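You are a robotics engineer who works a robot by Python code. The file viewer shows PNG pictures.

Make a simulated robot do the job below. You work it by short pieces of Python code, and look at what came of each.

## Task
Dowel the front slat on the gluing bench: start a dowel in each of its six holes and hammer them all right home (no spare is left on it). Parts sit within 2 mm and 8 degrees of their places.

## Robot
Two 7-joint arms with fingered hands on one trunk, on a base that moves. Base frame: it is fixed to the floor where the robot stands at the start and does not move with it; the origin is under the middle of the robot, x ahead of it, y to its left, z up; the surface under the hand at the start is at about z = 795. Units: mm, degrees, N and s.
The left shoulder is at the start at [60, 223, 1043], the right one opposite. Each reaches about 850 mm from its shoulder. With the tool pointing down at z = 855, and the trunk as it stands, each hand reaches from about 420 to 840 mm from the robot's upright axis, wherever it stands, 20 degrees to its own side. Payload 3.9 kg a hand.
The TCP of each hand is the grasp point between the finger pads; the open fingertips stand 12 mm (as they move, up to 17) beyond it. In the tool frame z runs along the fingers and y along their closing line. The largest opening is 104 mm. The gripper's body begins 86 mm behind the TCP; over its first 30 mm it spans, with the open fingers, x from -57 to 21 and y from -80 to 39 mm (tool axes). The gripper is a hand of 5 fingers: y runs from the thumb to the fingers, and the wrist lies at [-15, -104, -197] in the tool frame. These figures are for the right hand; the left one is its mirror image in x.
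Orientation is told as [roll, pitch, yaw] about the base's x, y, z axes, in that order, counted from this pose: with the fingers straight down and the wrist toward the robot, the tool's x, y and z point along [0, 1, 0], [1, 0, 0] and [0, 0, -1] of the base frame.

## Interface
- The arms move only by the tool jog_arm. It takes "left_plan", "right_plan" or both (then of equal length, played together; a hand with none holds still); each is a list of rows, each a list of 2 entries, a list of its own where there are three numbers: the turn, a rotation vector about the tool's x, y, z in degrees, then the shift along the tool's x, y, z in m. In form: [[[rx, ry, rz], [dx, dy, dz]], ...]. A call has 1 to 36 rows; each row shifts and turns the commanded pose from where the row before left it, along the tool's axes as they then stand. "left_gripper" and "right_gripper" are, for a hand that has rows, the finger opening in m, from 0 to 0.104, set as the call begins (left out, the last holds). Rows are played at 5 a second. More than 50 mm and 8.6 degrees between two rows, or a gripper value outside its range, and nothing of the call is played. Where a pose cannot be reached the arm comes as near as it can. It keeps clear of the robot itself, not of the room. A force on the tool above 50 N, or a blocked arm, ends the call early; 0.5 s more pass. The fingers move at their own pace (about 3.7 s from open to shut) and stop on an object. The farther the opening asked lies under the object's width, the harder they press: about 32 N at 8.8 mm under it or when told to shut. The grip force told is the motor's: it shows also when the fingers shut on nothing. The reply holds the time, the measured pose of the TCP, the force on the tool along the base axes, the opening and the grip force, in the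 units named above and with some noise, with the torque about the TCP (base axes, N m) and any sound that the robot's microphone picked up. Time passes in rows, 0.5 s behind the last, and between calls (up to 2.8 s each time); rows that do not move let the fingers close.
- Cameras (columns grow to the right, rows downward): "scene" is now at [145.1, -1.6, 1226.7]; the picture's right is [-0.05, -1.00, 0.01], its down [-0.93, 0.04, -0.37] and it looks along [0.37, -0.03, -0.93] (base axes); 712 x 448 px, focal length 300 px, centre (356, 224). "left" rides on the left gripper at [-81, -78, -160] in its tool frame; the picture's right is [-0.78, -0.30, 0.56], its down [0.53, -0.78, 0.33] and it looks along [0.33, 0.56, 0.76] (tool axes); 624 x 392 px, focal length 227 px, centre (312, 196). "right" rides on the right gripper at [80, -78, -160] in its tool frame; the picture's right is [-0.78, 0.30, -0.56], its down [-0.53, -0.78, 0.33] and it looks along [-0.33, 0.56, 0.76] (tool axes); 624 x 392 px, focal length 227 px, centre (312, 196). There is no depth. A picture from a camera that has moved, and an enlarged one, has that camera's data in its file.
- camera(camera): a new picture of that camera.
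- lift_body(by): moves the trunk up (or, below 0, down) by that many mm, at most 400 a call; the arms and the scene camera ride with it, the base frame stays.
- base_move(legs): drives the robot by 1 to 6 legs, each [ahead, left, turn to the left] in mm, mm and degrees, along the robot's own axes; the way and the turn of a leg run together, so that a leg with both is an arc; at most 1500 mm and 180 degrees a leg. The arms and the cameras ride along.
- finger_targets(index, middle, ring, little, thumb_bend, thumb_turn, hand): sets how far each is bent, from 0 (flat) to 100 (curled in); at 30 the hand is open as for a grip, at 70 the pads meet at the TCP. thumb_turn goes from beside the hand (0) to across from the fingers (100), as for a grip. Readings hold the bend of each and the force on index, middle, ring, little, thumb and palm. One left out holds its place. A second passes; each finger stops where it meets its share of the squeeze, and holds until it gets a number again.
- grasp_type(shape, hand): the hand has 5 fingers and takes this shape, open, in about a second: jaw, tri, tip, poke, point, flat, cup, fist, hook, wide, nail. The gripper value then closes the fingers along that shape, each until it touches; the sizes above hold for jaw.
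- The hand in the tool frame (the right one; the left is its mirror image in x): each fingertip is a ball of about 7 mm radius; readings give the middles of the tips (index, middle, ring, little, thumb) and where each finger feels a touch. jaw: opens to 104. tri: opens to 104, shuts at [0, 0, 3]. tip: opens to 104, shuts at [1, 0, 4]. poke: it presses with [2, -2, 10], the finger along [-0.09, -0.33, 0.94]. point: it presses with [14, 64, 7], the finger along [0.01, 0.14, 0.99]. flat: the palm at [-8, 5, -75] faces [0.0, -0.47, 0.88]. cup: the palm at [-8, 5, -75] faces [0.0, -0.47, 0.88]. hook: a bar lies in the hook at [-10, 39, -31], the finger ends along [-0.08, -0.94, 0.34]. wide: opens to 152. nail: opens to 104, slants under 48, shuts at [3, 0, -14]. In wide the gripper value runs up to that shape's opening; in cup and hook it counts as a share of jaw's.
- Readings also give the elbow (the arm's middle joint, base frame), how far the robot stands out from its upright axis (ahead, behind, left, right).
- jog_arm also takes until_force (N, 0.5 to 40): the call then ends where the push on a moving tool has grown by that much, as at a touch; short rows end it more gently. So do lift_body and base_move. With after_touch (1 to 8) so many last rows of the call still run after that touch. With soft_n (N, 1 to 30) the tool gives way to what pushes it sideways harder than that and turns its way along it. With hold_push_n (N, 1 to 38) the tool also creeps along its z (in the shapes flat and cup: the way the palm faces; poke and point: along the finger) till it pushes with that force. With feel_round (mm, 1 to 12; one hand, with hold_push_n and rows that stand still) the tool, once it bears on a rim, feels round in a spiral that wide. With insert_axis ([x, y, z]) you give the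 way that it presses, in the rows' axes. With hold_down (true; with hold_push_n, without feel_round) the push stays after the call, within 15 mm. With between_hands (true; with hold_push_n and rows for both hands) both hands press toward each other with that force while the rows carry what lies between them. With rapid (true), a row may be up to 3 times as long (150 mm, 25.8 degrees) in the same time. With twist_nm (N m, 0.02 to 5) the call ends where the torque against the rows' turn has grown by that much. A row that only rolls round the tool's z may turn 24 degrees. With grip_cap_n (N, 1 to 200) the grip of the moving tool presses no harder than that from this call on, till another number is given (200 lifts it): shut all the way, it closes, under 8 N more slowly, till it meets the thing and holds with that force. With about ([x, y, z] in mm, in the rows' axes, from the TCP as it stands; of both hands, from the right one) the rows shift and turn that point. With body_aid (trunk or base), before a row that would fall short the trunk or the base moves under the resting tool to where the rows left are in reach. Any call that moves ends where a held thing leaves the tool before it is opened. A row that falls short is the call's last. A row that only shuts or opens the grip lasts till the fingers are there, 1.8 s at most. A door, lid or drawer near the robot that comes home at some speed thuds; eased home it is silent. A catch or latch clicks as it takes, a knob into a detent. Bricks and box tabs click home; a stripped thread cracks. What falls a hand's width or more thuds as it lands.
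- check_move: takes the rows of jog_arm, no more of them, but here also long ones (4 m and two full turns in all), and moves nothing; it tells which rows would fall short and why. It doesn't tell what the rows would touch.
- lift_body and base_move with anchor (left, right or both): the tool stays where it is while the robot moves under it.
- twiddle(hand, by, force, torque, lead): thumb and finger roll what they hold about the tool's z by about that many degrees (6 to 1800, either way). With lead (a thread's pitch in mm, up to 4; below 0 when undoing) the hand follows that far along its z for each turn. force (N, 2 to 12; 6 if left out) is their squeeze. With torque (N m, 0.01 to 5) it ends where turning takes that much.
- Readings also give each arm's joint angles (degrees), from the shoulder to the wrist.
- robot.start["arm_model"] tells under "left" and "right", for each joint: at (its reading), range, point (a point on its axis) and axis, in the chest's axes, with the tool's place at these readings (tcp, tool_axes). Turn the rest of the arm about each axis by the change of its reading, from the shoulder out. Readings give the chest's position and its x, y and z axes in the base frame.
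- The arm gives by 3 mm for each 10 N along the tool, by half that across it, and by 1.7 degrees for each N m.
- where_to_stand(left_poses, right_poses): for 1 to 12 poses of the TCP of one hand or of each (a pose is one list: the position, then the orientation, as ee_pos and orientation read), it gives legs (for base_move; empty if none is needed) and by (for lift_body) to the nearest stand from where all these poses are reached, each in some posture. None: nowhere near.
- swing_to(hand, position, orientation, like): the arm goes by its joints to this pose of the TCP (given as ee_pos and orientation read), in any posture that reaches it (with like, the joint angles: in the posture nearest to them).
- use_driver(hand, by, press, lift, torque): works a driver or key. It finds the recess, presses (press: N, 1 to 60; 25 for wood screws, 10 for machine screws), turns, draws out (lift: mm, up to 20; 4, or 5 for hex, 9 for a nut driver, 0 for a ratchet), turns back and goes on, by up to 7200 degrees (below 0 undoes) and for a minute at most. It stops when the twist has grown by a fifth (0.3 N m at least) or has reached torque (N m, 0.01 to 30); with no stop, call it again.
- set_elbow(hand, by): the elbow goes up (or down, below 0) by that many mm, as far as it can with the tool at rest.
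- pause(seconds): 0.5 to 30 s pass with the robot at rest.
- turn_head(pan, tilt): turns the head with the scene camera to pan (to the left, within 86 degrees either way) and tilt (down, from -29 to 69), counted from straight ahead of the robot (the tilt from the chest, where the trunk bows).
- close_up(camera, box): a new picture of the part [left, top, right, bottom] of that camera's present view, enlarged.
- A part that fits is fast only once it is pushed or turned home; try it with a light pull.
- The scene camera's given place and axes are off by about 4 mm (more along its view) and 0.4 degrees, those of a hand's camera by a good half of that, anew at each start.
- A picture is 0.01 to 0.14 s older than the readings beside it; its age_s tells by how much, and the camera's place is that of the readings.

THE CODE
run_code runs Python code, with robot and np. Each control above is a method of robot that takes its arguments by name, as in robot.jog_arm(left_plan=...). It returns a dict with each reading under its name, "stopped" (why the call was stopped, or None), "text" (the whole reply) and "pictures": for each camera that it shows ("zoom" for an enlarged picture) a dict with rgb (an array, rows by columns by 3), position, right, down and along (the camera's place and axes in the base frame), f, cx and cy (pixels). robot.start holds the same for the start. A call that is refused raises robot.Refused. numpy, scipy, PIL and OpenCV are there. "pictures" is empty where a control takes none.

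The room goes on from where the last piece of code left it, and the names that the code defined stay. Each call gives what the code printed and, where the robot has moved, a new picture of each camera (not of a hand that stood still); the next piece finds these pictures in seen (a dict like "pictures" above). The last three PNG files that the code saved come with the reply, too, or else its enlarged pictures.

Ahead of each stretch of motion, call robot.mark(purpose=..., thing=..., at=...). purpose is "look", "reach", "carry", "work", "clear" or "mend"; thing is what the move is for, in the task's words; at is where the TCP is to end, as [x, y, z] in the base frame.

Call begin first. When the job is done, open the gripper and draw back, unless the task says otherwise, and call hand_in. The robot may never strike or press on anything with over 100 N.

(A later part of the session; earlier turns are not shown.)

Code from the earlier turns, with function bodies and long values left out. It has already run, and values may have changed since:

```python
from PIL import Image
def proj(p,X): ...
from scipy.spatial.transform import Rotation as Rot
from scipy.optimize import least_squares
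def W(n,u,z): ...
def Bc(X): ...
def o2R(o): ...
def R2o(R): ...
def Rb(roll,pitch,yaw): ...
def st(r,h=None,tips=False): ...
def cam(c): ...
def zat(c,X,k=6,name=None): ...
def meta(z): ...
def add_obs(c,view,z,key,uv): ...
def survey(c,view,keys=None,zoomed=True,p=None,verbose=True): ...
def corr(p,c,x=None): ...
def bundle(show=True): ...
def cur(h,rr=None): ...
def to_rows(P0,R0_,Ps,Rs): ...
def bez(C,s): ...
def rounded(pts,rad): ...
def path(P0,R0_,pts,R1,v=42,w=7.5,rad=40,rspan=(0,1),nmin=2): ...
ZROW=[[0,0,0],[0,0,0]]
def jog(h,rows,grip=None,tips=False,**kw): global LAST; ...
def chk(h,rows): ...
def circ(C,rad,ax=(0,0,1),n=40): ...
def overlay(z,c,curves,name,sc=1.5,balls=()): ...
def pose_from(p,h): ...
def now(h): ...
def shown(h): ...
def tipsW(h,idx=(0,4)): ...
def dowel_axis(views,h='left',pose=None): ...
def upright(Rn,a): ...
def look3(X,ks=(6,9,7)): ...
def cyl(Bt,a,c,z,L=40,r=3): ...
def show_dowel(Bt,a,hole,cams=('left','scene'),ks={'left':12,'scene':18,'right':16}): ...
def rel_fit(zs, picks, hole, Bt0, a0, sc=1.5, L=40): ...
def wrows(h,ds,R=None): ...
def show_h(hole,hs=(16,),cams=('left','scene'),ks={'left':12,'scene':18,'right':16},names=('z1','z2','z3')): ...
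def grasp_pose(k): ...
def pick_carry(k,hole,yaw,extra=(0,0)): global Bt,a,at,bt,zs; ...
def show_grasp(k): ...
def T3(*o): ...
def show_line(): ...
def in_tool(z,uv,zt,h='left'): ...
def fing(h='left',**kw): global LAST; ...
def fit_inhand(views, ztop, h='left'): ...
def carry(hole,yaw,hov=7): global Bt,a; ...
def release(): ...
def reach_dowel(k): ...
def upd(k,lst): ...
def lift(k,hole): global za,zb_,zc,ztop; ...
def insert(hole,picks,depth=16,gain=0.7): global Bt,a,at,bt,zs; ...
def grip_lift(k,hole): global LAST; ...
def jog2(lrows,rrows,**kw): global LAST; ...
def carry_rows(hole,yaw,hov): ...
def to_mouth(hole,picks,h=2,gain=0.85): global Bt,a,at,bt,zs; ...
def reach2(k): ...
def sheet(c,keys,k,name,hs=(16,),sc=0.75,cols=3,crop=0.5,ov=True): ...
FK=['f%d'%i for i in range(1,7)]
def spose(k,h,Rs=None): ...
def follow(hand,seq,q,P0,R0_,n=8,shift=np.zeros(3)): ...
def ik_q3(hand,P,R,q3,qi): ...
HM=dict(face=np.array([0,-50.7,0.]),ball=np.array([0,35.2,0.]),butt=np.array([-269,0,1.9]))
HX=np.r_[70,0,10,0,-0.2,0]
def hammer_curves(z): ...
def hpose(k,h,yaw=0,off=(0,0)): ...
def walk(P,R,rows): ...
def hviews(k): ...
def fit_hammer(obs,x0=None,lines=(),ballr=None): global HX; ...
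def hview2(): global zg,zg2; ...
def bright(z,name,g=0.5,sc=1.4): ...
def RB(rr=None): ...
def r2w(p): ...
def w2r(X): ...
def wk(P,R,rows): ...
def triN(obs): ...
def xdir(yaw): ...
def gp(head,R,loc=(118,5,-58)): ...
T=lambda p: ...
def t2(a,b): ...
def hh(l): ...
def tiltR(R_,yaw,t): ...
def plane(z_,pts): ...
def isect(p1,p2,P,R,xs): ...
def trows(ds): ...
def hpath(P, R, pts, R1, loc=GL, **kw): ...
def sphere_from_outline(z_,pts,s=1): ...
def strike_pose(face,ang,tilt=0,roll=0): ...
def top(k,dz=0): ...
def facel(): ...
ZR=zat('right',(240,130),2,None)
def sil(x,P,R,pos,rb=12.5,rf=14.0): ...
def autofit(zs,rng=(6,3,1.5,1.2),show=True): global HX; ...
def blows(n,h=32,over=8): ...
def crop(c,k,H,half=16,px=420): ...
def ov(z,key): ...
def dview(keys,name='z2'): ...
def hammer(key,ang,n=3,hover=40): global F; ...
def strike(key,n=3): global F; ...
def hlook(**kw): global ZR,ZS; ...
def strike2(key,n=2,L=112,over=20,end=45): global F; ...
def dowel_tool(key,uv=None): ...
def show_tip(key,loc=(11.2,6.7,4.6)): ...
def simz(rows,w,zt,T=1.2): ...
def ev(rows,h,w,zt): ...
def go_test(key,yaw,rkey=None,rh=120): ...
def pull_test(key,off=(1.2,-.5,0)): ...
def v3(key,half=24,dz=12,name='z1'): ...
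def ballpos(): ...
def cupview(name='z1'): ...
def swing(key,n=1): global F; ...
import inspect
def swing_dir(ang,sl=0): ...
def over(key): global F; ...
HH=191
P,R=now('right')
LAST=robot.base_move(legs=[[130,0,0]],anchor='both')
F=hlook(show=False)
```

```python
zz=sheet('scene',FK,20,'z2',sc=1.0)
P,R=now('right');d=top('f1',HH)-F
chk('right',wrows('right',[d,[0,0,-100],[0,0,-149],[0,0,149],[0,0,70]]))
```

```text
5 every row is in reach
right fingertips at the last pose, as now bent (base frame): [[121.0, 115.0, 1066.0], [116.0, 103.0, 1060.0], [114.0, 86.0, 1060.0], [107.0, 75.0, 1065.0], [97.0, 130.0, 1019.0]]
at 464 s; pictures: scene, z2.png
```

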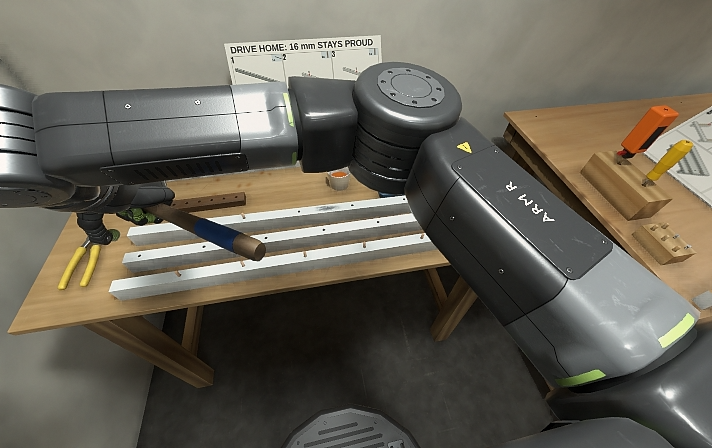

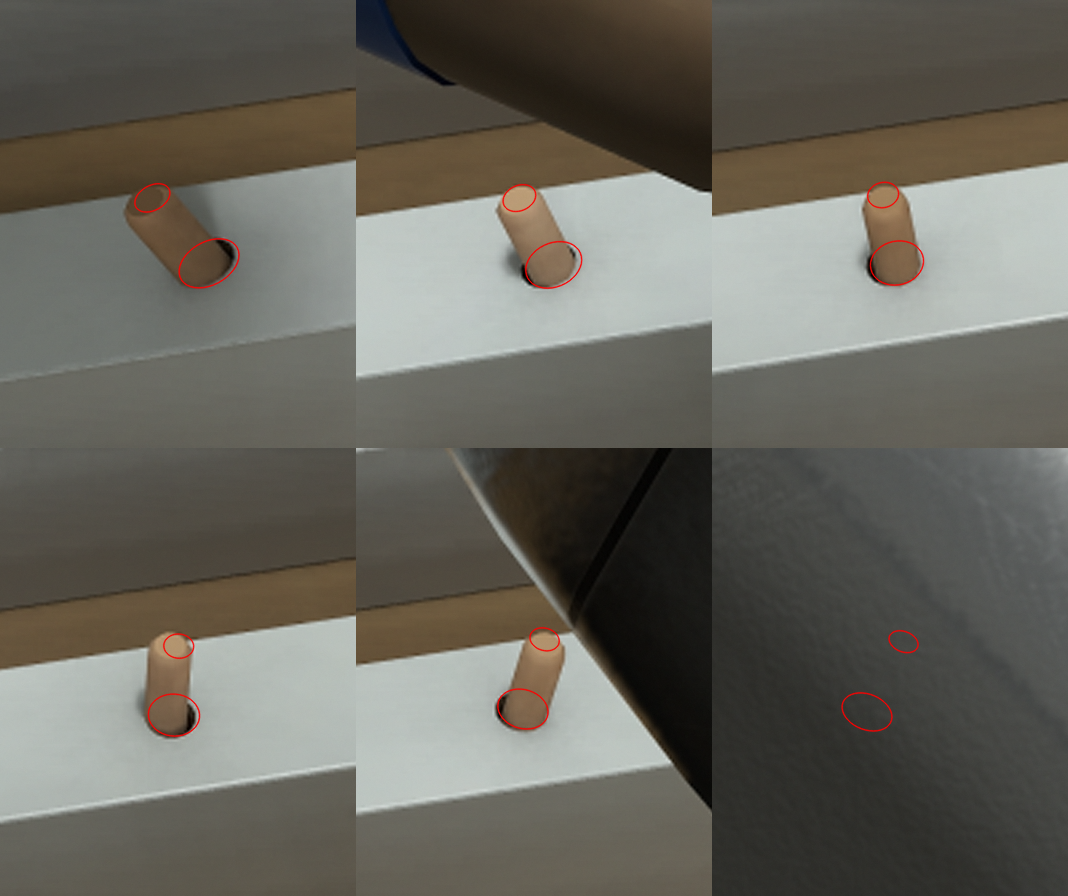

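```python
HH=190
swing('f1',1)
zz=sheet('scene',FK,20,'z2',sc=1.0)
```

```text
t 466.9 stopped: None
  right B [ 158.12   81.63 1038.9 ] ori [ 21.5  11.4 -24. ] F [ 0.18  0.47 -4.3 ] M [ 0.02  0.03 -0.01] w 40.1 gf 10.7 q [102.3, -15.3, -86.4, 79.5, 66.9, -90.4, 128.6]
   tips [[4.7, -5.1, -58.0], [-9.3, -6.8, -57.7], [-25.7, -9.0, -62.0], [-34.0, -17.5, -70.3], [-0.7, -20.5, -6.7]] ff [9.9, 2.5, 5.3, 1.3, 0.0, 2.4] bend [100.0, 100.0, 100.0, 100.0, 50.0, 100.0]
  extra {'right_touch': [[11.0, 16.8, -49.2], [-10.9, -1.9, -59.5], [-29.0, -9.2, -62.6], [-42.5, 4.9, -64.7], None], "right joints allow a turn about the tool's z of": [20.0, -90.0]}
head [ 53.06  15.2  -41.75] face world [ 197.85  101.22 1041.87] face dir [ 0.02 -0.01 -1.  ] handle [0.56 0.83 0.  ] rms 0.33
at 467 s; pictures: scene, right, z1.png, z2.png
```

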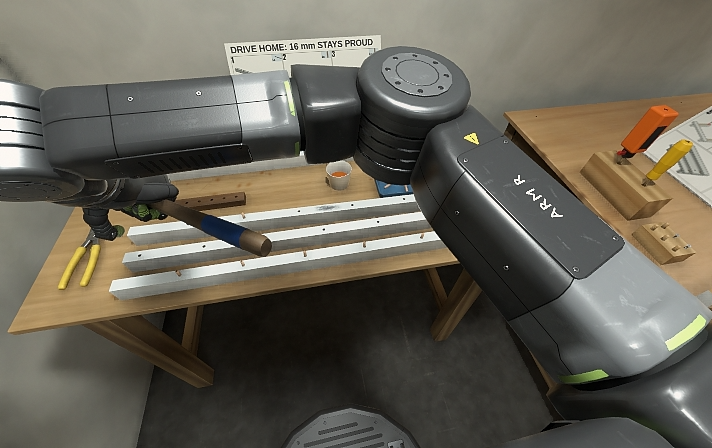

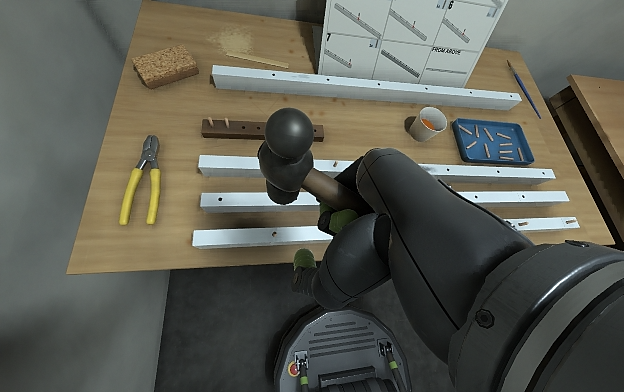

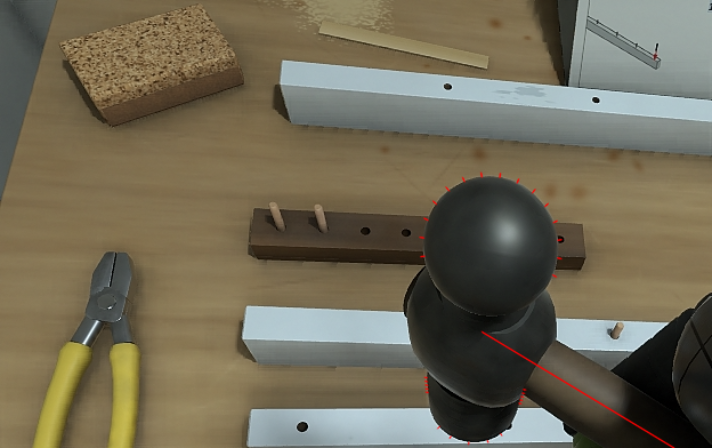

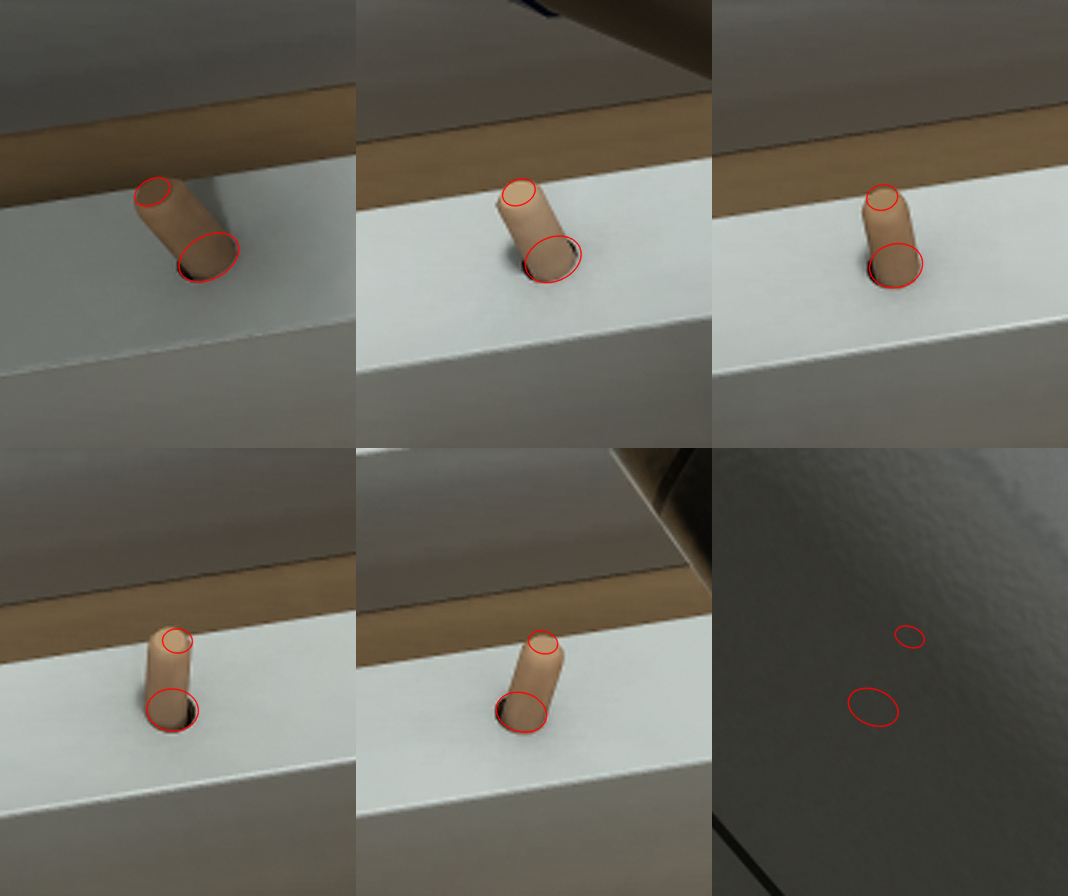

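```python
Rh=Rot.from_rotvec(HX[3:]).as_matrix();print(Rh.T,{k:v for k,v in HM.items()})
def ham_pts(P,R,x=None):
    x=HX if x is None else x;Rw=R@Rot.from_rotvec(x[3:]).as_matrix();H=P+R@x[:3]
    a=np.linspace(0,2*np.pi,36);rim=H+(Rw@np.array([12*np.cos(a),-50.7+0*a,12*np.sin(a)])).T
    return H,rim[rim[:,2].argmin()],H-269*Rw[:,0]
TIP={70:[[6,7,4],[-11,7,4],[-27,8,0],[-42,10,-12]],57:[[6,24,7],[-11,24,7],[-27,25,3],[-42,26,-11]],45:[[6,40,7],[-11,40,7],[-27,41,3],[-42,40,-13]]}
for tilt,roll in [(0,35),(-8,35),(-12,35),(-16,35),(-12,28),(-12,42)]:
    P1,R1=strike_pose(W(0,0,0),0,tilt,roll);H,rim,butt=ham_pts(P1,R1)
    print(tilt,roll,'g',-R1[2],'ori',R2o(R1),'head',Bc(H-rim),'butt',Bc(butt-rim),'tcp',Bc(P1-rim))
    for b,t in TIP.items(): print('   ',b,[Bc(P1+R1@np.array(p)-rim-[0,0,7]).round().tolist() for p in t])
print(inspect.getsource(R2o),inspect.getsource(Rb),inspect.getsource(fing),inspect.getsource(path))
```

```text
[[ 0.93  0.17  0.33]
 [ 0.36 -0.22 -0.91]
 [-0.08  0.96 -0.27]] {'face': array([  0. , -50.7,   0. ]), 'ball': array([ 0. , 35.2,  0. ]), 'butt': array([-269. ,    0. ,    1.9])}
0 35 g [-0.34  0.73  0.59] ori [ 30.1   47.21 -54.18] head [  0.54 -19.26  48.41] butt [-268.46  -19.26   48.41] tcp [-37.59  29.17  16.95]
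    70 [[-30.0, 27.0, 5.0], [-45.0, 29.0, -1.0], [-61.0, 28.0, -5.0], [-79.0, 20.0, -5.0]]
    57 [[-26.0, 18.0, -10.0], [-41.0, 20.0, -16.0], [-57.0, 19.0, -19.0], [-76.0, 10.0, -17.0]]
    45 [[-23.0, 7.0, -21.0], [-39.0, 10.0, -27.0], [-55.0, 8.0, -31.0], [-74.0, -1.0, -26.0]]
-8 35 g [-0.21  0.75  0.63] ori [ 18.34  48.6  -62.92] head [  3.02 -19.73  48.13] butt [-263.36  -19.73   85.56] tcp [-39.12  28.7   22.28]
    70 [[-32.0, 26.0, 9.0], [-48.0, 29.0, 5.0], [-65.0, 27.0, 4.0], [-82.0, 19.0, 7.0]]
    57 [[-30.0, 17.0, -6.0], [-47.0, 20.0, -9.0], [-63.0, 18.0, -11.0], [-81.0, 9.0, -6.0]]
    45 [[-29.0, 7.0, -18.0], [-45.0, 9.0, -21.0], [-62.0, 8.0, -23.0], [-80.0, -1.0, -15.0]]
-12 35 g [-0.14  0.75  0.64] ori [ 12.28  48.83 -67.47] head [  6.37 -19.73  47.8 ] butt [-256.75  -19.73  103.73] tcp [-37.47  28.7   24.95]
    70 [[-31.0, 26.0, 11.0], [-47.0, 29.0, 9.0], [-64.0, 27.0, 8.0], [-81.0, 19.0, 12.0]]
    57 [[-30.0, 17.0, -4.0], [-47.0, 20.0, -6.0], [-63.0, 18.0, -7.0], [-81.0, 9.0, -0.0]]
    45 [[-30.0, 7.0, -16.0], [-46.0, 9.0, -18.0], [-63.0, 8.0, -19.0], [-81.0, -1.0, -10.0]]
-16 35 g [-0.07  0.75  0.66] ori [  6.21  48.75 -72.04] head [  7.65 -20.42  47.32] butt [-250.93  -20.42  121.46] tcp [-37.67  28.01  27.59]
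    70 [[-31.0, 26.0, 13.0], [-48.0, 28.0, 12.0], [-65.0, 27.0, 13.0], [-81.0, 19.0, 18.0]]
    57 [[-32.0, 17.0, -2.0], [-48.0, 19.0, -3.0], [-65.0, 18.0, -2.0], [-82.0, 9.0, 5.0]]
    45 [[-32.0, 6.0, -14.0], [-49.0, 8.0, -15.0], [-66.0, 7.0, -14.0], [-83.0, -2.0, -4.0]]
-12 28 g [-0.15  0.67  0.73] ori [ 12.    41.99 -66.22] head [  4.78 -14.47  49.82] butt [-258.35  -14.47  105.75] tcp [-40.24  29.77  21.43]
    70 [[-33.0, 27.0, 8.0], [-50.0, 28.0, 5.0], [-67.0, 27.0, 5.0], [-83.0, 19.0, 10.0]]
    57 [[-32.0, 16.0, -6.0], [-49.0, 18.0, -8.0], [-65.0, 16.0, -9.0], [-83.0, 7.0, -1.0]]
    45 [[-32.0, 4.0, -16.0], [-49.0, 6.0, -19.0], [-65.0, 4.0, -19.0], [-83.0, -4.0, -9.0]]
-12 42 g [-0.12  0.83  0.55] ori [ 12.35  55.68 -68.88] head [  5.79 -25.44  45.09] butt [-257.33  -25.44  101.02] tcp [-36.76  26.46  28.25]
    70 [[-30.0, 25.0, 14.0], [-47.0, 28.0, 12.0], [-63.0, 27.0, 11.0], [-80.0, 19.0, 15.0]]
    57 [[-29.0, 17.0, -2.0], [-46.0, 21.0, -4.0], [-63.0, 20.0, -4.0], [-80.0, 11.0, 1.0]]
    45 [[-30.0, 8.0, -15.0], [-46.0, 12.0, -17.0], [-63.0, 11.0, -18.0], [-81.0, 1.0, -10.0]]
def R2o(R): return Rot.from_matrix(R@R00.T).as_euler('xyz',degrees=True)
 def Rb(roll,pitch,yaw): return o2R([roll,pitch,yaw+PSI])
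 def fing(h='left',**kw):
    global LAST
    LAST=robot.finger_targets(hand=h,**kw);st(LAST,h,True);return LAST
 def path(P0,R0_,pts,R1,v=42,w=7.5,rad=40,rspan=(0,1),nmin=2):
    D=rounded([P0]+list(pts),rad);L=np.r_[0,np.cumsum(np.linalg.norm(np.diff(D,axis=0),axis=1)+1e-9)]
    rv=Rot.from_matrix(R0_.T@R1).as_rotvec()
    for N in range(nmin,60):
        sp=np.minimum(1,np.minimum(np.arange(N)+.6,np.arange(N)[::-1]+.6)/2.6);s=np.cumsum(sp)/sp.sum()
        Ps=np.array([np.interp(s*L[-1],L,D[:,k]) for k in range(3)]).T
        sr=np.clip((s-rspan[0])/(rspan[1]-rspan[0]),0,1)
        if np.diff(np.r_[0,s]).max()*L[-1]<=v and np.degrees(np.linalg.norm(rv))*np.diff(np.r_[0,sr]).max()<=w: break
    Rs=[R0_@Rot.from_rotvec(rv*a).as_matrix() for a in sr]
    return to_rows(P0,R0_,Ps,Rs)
at 467 s; pictures: none, as the robot has not moved
```

```python
def rim_pose(rimw,tilt,roll,ang=0):
    P1,R1=strike_pose(W(0,0,0),ang,tilt,roll);H,rim,butt=ham_pts(P1,R1);return P1-rim+rimw,R1
RIM=W(475,-602,795)
Pa,Ra=rim_pose(RIM,-12,40)
Pb=W(437,-690,812);Rb_=Rot.from_rotvec(-W(1,0,0)*np.radians(45)).as_matrix()@Ra
print(Bc(Pa),R2o(Ra),R2o(Rb_),-Rb_[2])
print(robot.where_to_stand(right_poses=[list(Pa)+list(R2o(Ra)),list(Pb)+list(R2o(Rb_)),list(Pb+[0,0,120])+list(R2o(Rb_))])['text'])
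P,R=now('right');rows=path(P,R,[W(330,-400,1020),Pa+[0,0,90],Pa],Ra,v=45,w=6);chk('right',rows)
print(Bc(np.array([-176.9,-246.4,0])))
```

```text
[ 438.04 -574.86  822.34] [ 12.36  53.72 -68.46] [ 12.32   8.72 -68.47] [-0.21  0.15  0.97]
legs: [[150.0, -150.0, 0.0]]
by: 0.0
21 right hand would fall short: row 17, 18, 19, 20 (row 17: joint 4 at its end (1 is at the shoulder); short by 7.0 mm and 0.0 degrees; the last pose is in reach with the trunk moved by -150.0 mm; with body_aid the robot looks for a place from which the rows are in reach)
right fingertips at the last pose, as now bent (base frame): [[626.0, -419.0, 860.0], [611.0, -421.0, 860.0], [595.0, -427.0, 862.0], [586.0, -430.0, 872.0], [612.0, -369.0, 841.0]]
[-254.9  -164.42    0.  ]
at 467 s; pictures: scene
```

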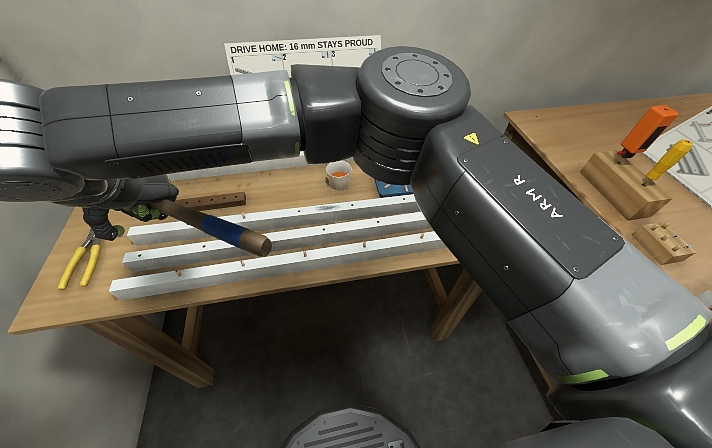

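```python
for dn,du in [(40,-150),(80,-150),(110,-150),(110,-100)]:
    s=W(dn,du,0)
    r1=path(P,R,[W(330,-400,1020)-s,Pa+[0,0,90]-s,Pa-s],Ra,v=48,w=7);r2=path(Pa-s,Ra,[Pb-s],Rb_,v=48,w=8.5);r3=path(Pb-s,Rb_,[Pb-s+[0,0,100]],Rb_,v=48,w=8)
    print(dn,du,end=' ');chk('right',r1+r2+r3)
```

```text
40 -150 29 every row is in reach
right fingertips at the last pose, as now bent (base frame): [[561.0, -364.0, 970.0], [546.0, -367.0, 967.0], [530.0, -372.0, 969.0], [519.0, -369.0, 975.0], [557.0, -341.0, 921.0]]
80 -150 28 every row is in reach
right fingertips at the last pose, as now bent (base frame): [[523.0, -379.0, 970.0], [509.0, -382.0, 967.0], [493.0, -387.0, 969.0], [481.0, -384.0, 975.0], [520.0, -356.0, 921.0]]
110 -150 28 every row is in reach
right fingertips at the last pose, as now bent (base frame): [[496.0, -390.0, 970.0], [481.0, -393.0, 967.0], [465.0, -398.0, 969.0], [454.0, -395.0, 975.0], [492.0, -367.0, 921.0]]
110 -100 29 every row is in reach
right fingertips at the last pose, as now bent (base frame): [[514.0, -436.0, 970.0], [499.0, -440.0, 967.0], [483.0, -444.0, 969.0], [472.0, -441.0, 975.0], [510.0, -413.0, 920.0]]
at 467 s; pictures: scene
```

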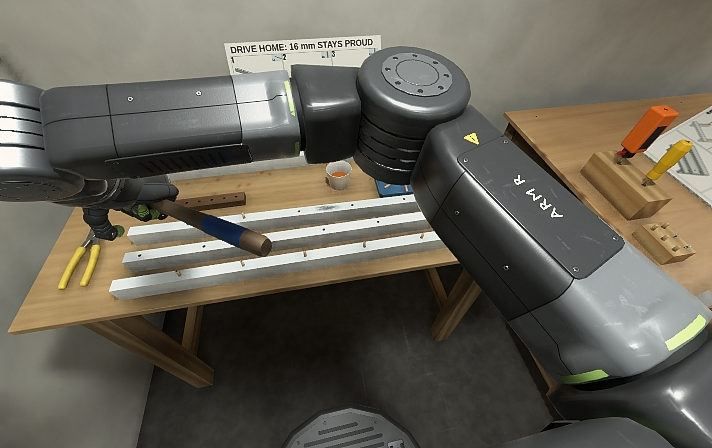

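```python
robot.mark(purpose='carry',thing='hammer',at=Pa.tolist())
LAST=robot.base_move(legs=[[48,-150,0]]);st(LAST,'right',True);print(LAST['robot x, y, heading'],LAST['stands out'])
assert LAST['stopped'] is None
P,R=now('right');rows=path(P,R,[W(380,-480,1010),Pa+[0,0,70]],Ra,v=40,w=5.5,rad=60,rspan=(0,.95))
c=robot.check_move(right_plan=rows)['text'];assert c.startswith('every row'),c
jog('right',rows,tips=True);print(LAST['stands out'],Bc(np.array(LAST['right_elbow'])));F=hlook()
z=zat('scene',W(420,-620,840),3.2,None);Image.fromarray(z['rgb']).save('z2.png')
```

```text
t 468.9 stopped: None
  right B [ 209.    -66.42 1038.5 ] ori [ 21.6  11.3 -24. ] F [ 0.36 -0.46 -4.  ] M [0.06 0.1  0.  ] w 40.2 gf 10.2 q [102.3, -15.4, -86.4, 79.4, 66.9, -90.4, 128.6]
   tips [[4.7, -5.1, -58.0], [-9.3, -6.8, -57.7], [-25.7, -9.0, -62.0], [-34.0, -17.5, -70.3], [-0.7, -20.5, -6.7]] ff [9.9, 2.5, 5.3, 1.2, 0.0, 2.2] bend [100.0, 100.0, 100.0, 100.0, 50.0, 100.0]
  extra {'right_touch': [[11.6, 16.4, -49.9], [-10.5, -2.6, -60.0], [-28.8, -8.5, -62.0], [-43.3, 5.1, -65.1], None]}
[-75.4, -365.5, 22.4] [462.0, 379.0, 576.0, 287.0]
t 473.8 stopped: None
  right B [ 435.84 -573.76  891.7 ] ori [ 12.2  53.8 -90.1] F [ 0.01  0.85 -3.5 ] M [ 0.19  0.04 -0.02] w 40.2 gf 10.5 q [78.1, 39.9, -74.8, 55.5, 90.8, -74.7, 112.2]
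   tips [[4.7, -5.1, -58.0], [-11.2, -7.4, -59.0], [-25.7, -9.0, -62.0], [-34.0, -17.5, -70.3], [-0.7, -20.5, -6.7]] ff [10.1, 2.1, 5.1, 1.3, 0.0, 1.9] bend [100.0, 100.0, 100.0, 100.0, 50.0, 100.0]
  extra {'right_touch': [[10.7, 17.6, -49.8], [-11.5, -0.6, -59.7], [-29.2, -8.4, -61.9], [-42.5, 4.9, -64.7], None], "right joints allow a turn about the tool's z of": [30.0, -70.0]}
[649.0, 379.0, 573.0, 488.0] [  80.01 -725.4  1098.4 ]
head [ 52.87  16.1  -41.5 ] face world [ 470.87 -593.12  871.37] face dir [-0.16  0.65 -0.74] handle [ 0.98 -0.   -0.22] rms 0.37
at 474 s; pictures: scene, right, left, z1.png, z2.png
```

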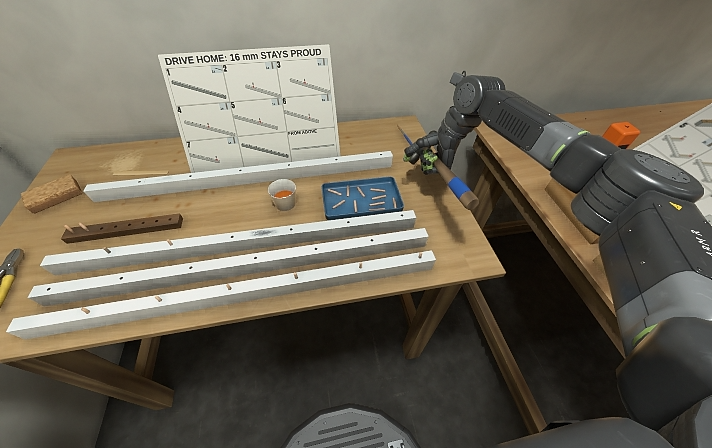

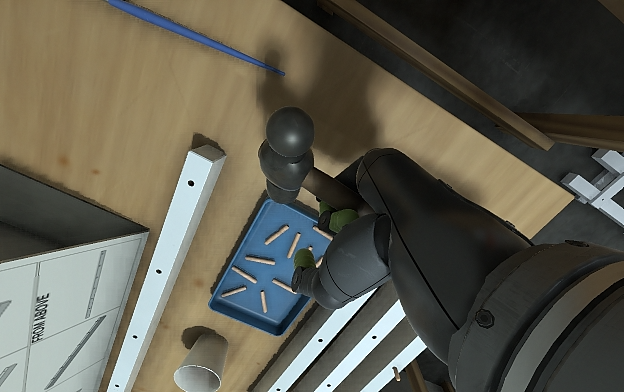

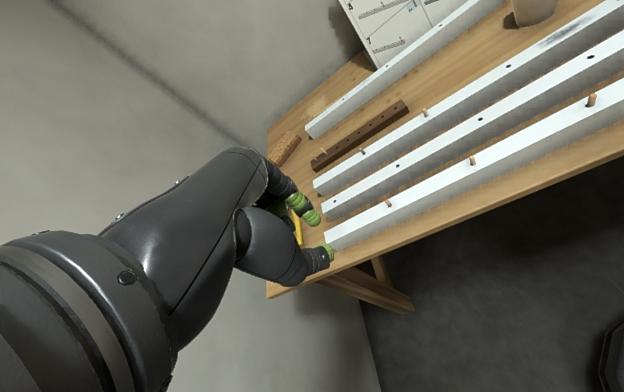

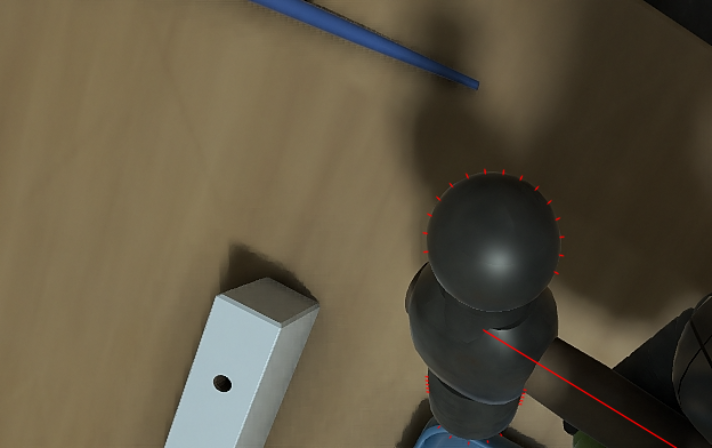

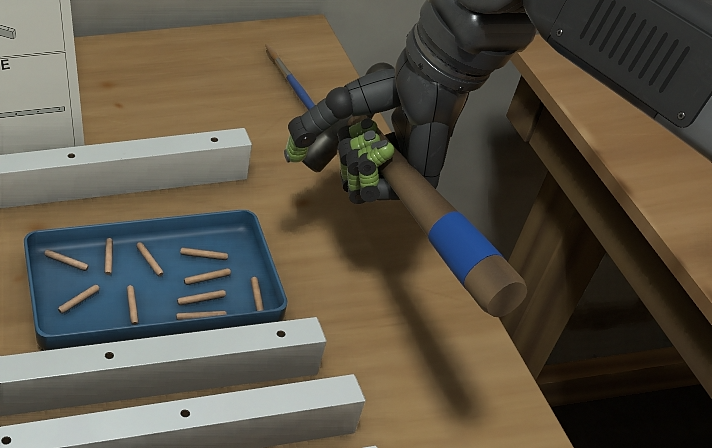

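```python
def onz(z,c,uv,h):
    q=corr(z,c);d=np.array(q['along'])+np.array(q['right'])*(uv[0]-q['cx'])/q['f']+np.array(q['down'])*(uv[1]-q['cy'])/q['f'];p=np.array(q['position']);return Bc(p+d*(h-p[2])/d[2])
for nm,uv,h in [('tray far',(255,214),813),('tray near',(288,305),813),('back slat',(248,180),795),('slat3',(326,341),836),('slat2',(364,402),836),('edge',(520,378),795),('edge',(340,48),795)]: print(nm,onz(z,'scene',uv,h))
print('brush',onz(ZR,'right',(478,86),797),'back slat',onz(ZR,'right',(318,303),795))
P,R=now('right');z2=zat('scene',P+R@np.array([0,0,-45]),9,None)
im=np.clip(255*(z2['rgb']/255.)**.55,0,255).astype(np.uint8);Image.fromarray(im).resize((1424,896)).save('z2.png')
```

```text
tray far [ 478.37 -556.78  813.  ]
tray near [ 370.01 -554.17  813.  ]
back slat [ 543.67 -570.12  795.  ]
slat3 [ 310.26 -562.26  836.  ]
slat2 [ 251.38 -571.    836.  ]
edge [ 280.12 -716.85  795.  ]
edge [ 736.76 -724.25  795.  ]
brush [ 497.86 -685.55  797.  ] back slat [ 521.26 -562.75  795.  ]
at 474 s; pictures: z2.png
```

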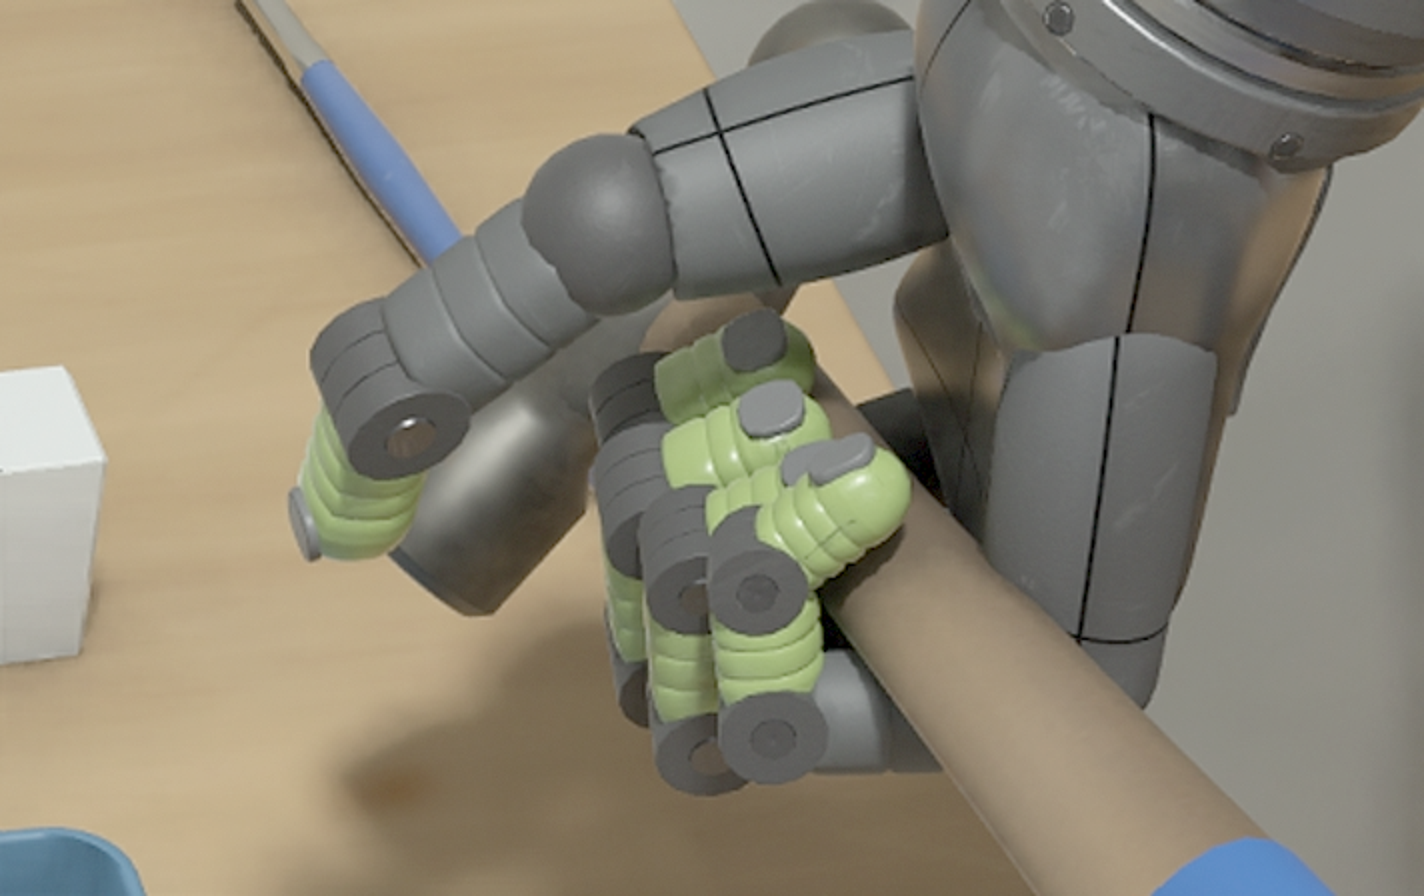

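```python
P,R=now('right');H,rim,butt=ham_pts(P,R);d=RIM-rim;print(Bc(rim))
robot.mark(purpose='carry',thing='hammer',at=(P+d).tolist())
jog('right',path(P,R,[P+d+[0,0,10]],R,v=22))
jog('right',wrows('right',[[0,0,-2]]*8),until_force=2.0,tips=True)
F=hlook();print([Bc(x) for x in ham_pts(*now('right'))])
def side(k=6):
    P,R=now('right');cam('scene');z2=zat('scene',P+R@np.array([-20,0,-35]),k,None)
    im=np.clip(255*(z2['rgb']/255.)**.6,0,255).astype(np.uint8);Image.fromarray(im).resize((1424,896)).save('z2.png');return z2
z2=side()
```

```text
[ 472.85 -601.78  863.31]
t 475.0 stopped: None
  right B [ 437.44 -572.99  833.4 ] ori [ 12.1  53.8 -90.1] F [-0.54 -0.   -3.4 ] M [ 0.19 -0.01  0.01] w 40.2 gf 10.4 q [73.5, 36.9, -76.1, 49.5, 91.4, -69.0, 107.8]
  extra {'right_touch': [[10.9, 17.2, -49.3], [-10.6, -1.4, -59.2], [-29.1, -9.1, -61.8], [-43.0, 4.4, -64.4], None], "right joints allow a turn about the tool's z of": [20.0, -70.0]}
t 476.8 stopped: stopped in row 7 (right hand): the force on the tool changed by as much as was asked; the commanded pose now lies on the row's line, as far along as the tool got
  right B [ 438.91 -573.89  824.3 ] ori [ 12.2  53.7 -90.1] F [-0.34  0.78 -3.3 ] M [ 0.17 -0.01  0.  ] w 40.4 gf 9.0 q [72.8, 36.2, -75.8, 48.0, 91.2, -68.3, 106.9]
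   tips [[4.7, -5.1, -58.0], [-11.2, -7.4, -59.0], [-25.7, -9.0, -62.0], [-34.0, -17.5, -70.3], [-0.7, -20.5, -6.7]] ff [8.4, 1.9, 4.7, 1.9, 0.0, 1.8] bend [100.0, 100.0, 100.0, 100.0, 50.0, 100.0]
  extra {'right_touch': [[11.4, 17.1, -51.5], [-10.4, -1.1, -59.2], [-29.1, -9.7, -62.1], [-43.4, 5.1, -64.0], None], "right joints allow a turn about the tool's z of": [20.0, -70.0], 'stopped in row 7 (right hand)': "the force on the tool changed by as much as was asked; the commanded pose now lies on the row's line, as far along as the tool got"}
head [ 53.23  16.89 -41.52] face world [ 475.38 -592.06  804.27] face dir [-0.14  0.69 -0.71] handle [ 0.98 -0.02 -0.21] rms 0.34
[array([ 482.26, -627.1 ,  840.26]), array([ 477.19, -600.39,  795.82]), array([ 219.19, -621.3 ,  896.17])]
at 477 s; pictures: scene, right, z1.png, z2.png
```

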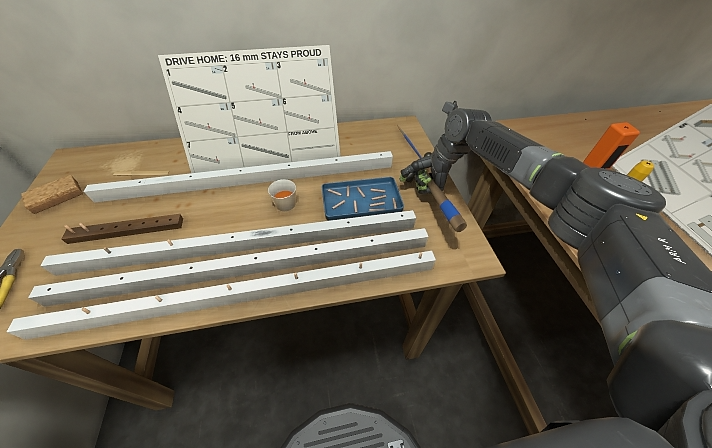

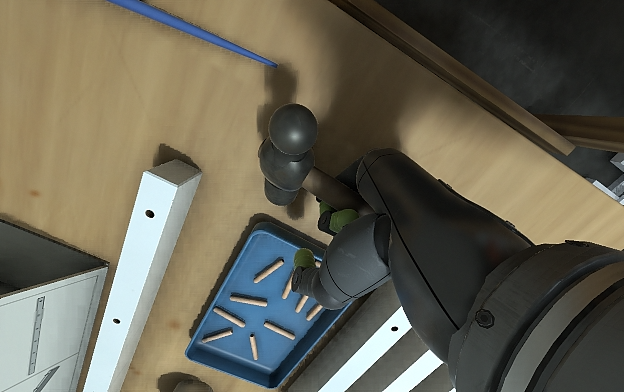

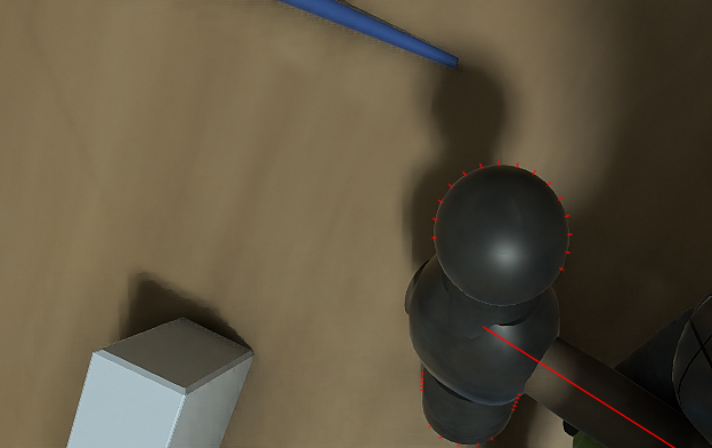

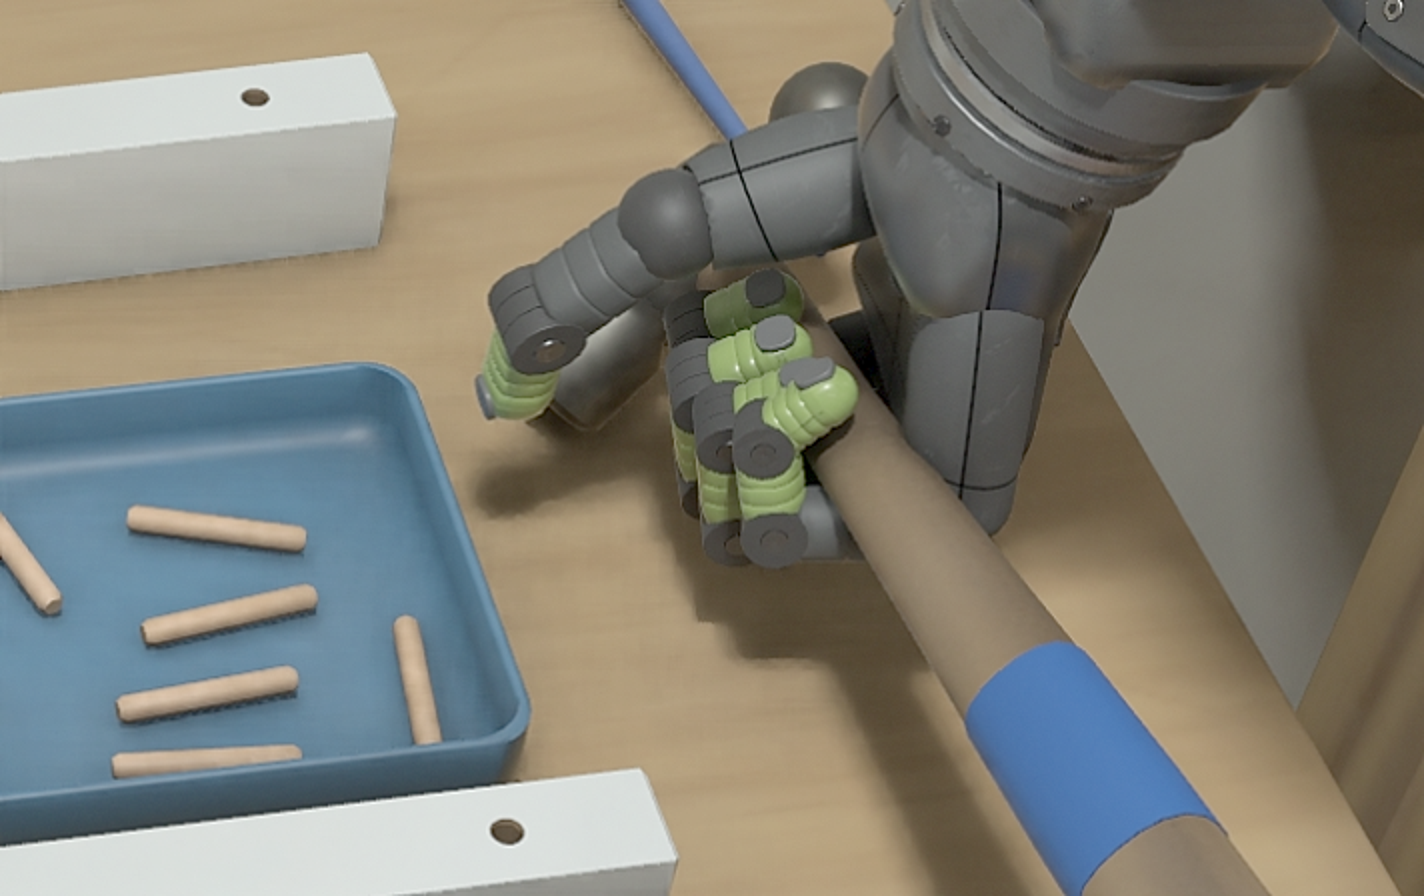

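```python
fing('right',index=66,middle=66,ring=66,little=66,thumb_bend=47)
F=hlook(rng=(12,9,6,3,1.5,1.2));print([Bc(x) for x in ham_pts(*now('right'))]);z2=side()
```

```text
t 478.1 stopped: None
  right B [ 437.37 -575.33  823.5 ] ori [ 12.3  53.9 -90.2] F [ 0.39 -0.37 -3.4 ] M [ 0.11  0.01 -0.03] w 34.2 gf 1.1 q [72.6, 36.3, -75.7, 48.1, 91.3, -68.2, 106.9]
   tips [[5.2, -8.0, -35.9], [-10.0, -1.9, -25.6], [-26.1, -3.4, -30.0], [-35.6, -11.3, -37.7], [-2.5, -38.3, 3.0]] ff [2.8, 0.0, 0.0, 0.1, 0.1, 0.1] bend [88.0, 82.0, 82.0, 84.0, 37.0, 100.0]
  extra {'left_mean force': [-0.14, 0.1, -0.23], 'right_mean force': [-0.26, -0.33, -2.88], 'right_touch': [[14.4, 22.9, -42.8], None, None, None, None]}
head [ 55.43  18.28 -40.3 ] face world [ 477.11 -600.58  795.93] face dir [-0.13  0.51 -0.85] handle [ 0.98 -0.06 -0.18] rms 0.97
[array([ 483.95, -625.96,  838.8 ]), array([ 479.45, -610.28,  789.32]), array([ 220.08, -609.14,  888.3 ])]
at 479 s; pictures: scene, right, z1.png, z2.png
```

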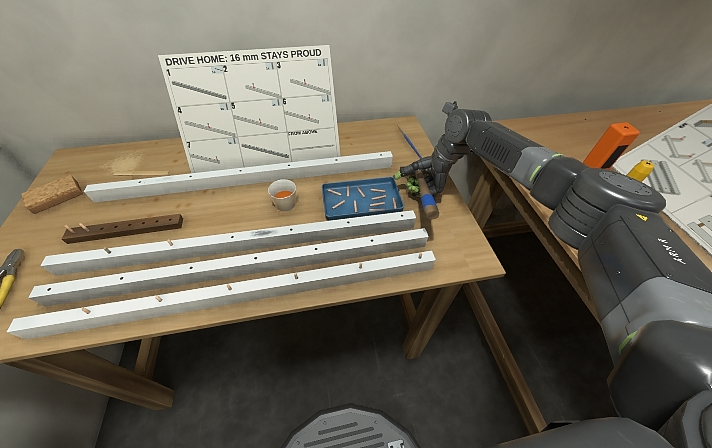

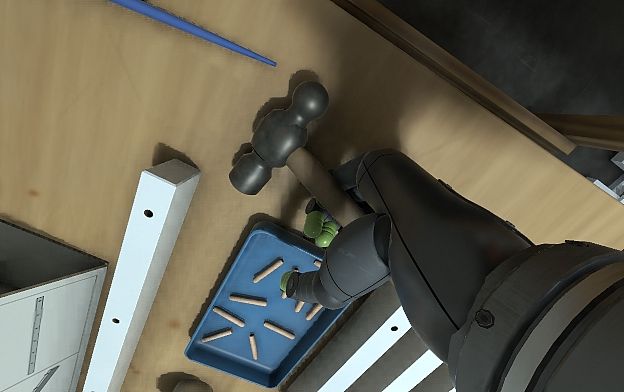

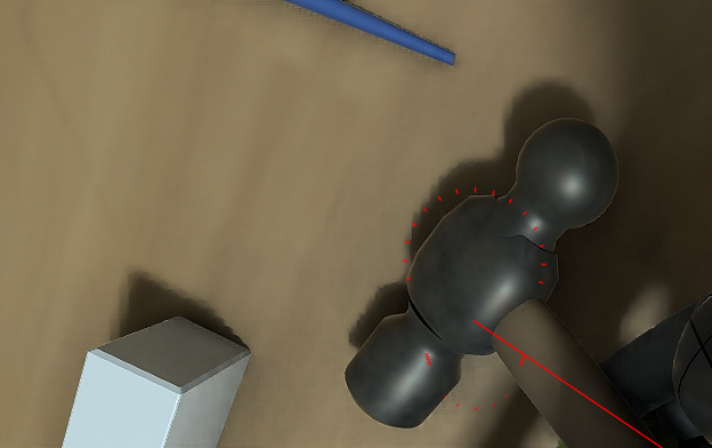

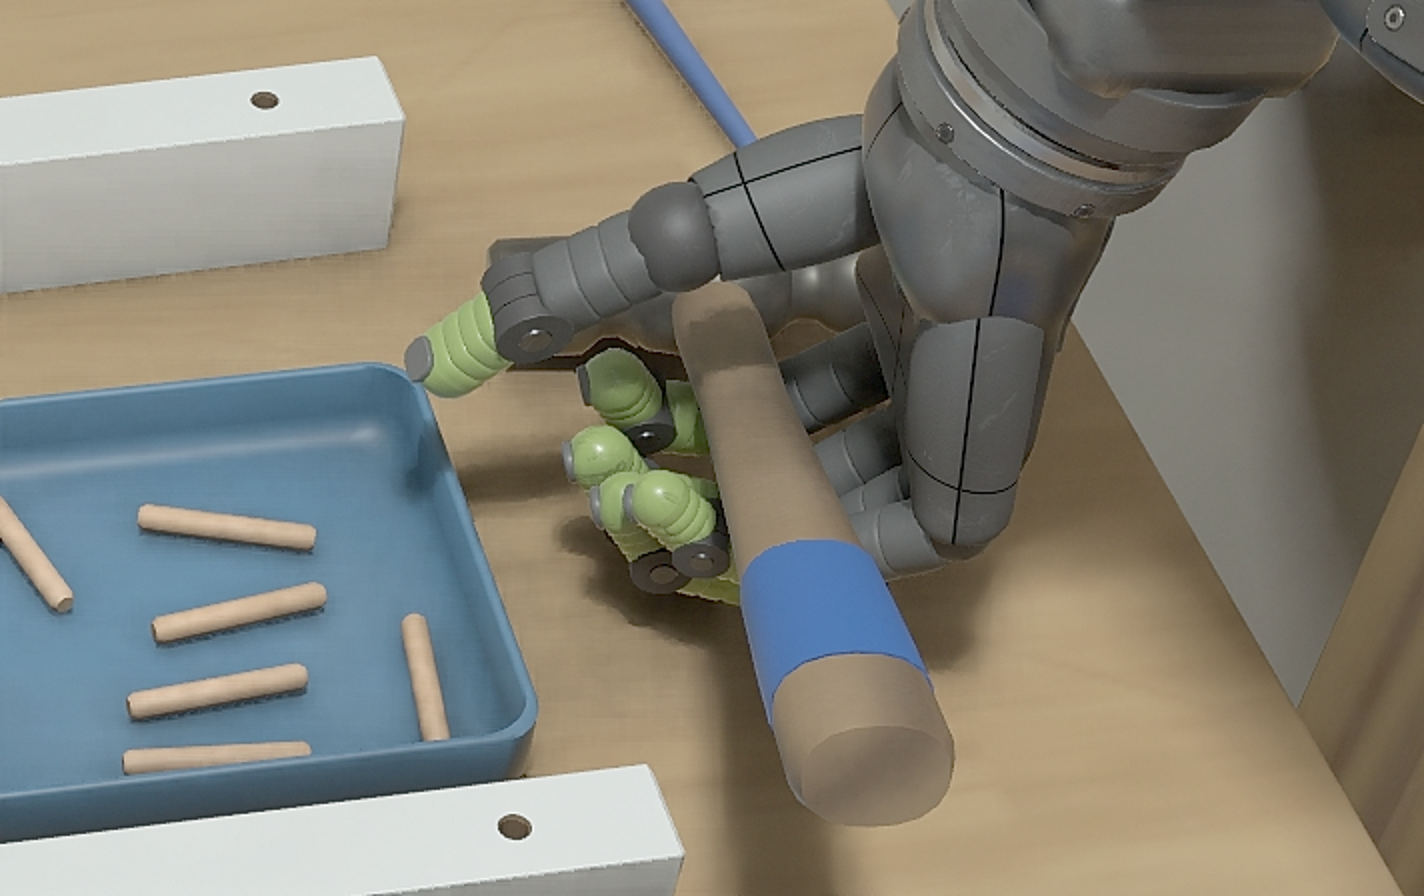

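```python
def hfit(obs,x0=None):
    # obs: list of (pic, cam, point name, uv); head lies on the bench
    def unpack(x):
        xx=W(1,0,0);Rw=np.array([xx,[0,0,1],np.cross(xx,[0,0,1])]).T
        return W(*x[:3]),Rot.from_euler('z',x[3],degrees=True).as_matrix()@Rw@Rot.from_euler('z',x[4],degrees=True).as_matrix()@Rot.from_euler('x',x[5],degrees=True).as_matrix()
    def res(x):
        H,Rw=unpack(x);return np.r_[np.concatenate([proj(corr(z,c),H+Rw@HM[k])-np.array(uv) for z,c,k,uv in obs]),(x[5]-88)*.1]
    s=least_squares(res,[480,-625,812,0,-20,88] if x0 is None else x0);H,Rw=unpack(s.x)
    print(s.x,s.fun,{k:Bc(H+Rw@HM[k]).round().tolist() for k in HM});return H,Rw
k=624/712
H,Rw=hfit([(ZR,'right','ball',(567*k,174*k)),(ZR,'right','face',(383*k,395*k)),(z2,'scene','butt',(875/2,775/2)),(z2,'scene','face',(492/2,298/2))])
P,R=now('right');print(Bc(P+R@np.array([14.4,22.9,-42.8])))
r=robot.camera(camera='right');print({k:v for k,v in r.items() if k.startswith('right_')})
```

```text
[ 487.94 -632.1   820.78  -16.81  -23.27   80.32] [ 0.2  -0.38 -4.57  2.33 -0.05  0.    5.04  4.52 -0.77] {'face': [499.0, -583.0, 813.0], 'ball': [480.0, -666.0, 826.0], 'butt': [251.0, -561.0, 925.0]}
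[ 443.51 -624.12  831.45]
{}
at 482 s; pictures: none, as the robot has not moved
```

```python
print(r.keys(), r['text'][:600])
cam('right');ZR=zat('right',(290,170),2.0,None);Image.fromarray(np.clip(255*(ZR['rgb']/255.)**.6,0,255).astype(np.uint8)).resize((1248,784)).save('z1.png');z2=side()
print(robot.check_move(right_plan=[ZROW])['text'])
```

```text
dict_keys(['stopped', 'text', 'taken', 'pictures']) taken
every row is in reach
right fingertips at the last pose, as now bent (base frame): [[629.0, -380.0, 804.0], [611.0, -378.0, 813.0], [595.0, -385.0, 811.0], [579.0, -394.0, 820.0], [608.0, -350.0, 853.0]]
at 482 s; pictures: scene, right, z1.png, z2.png
```

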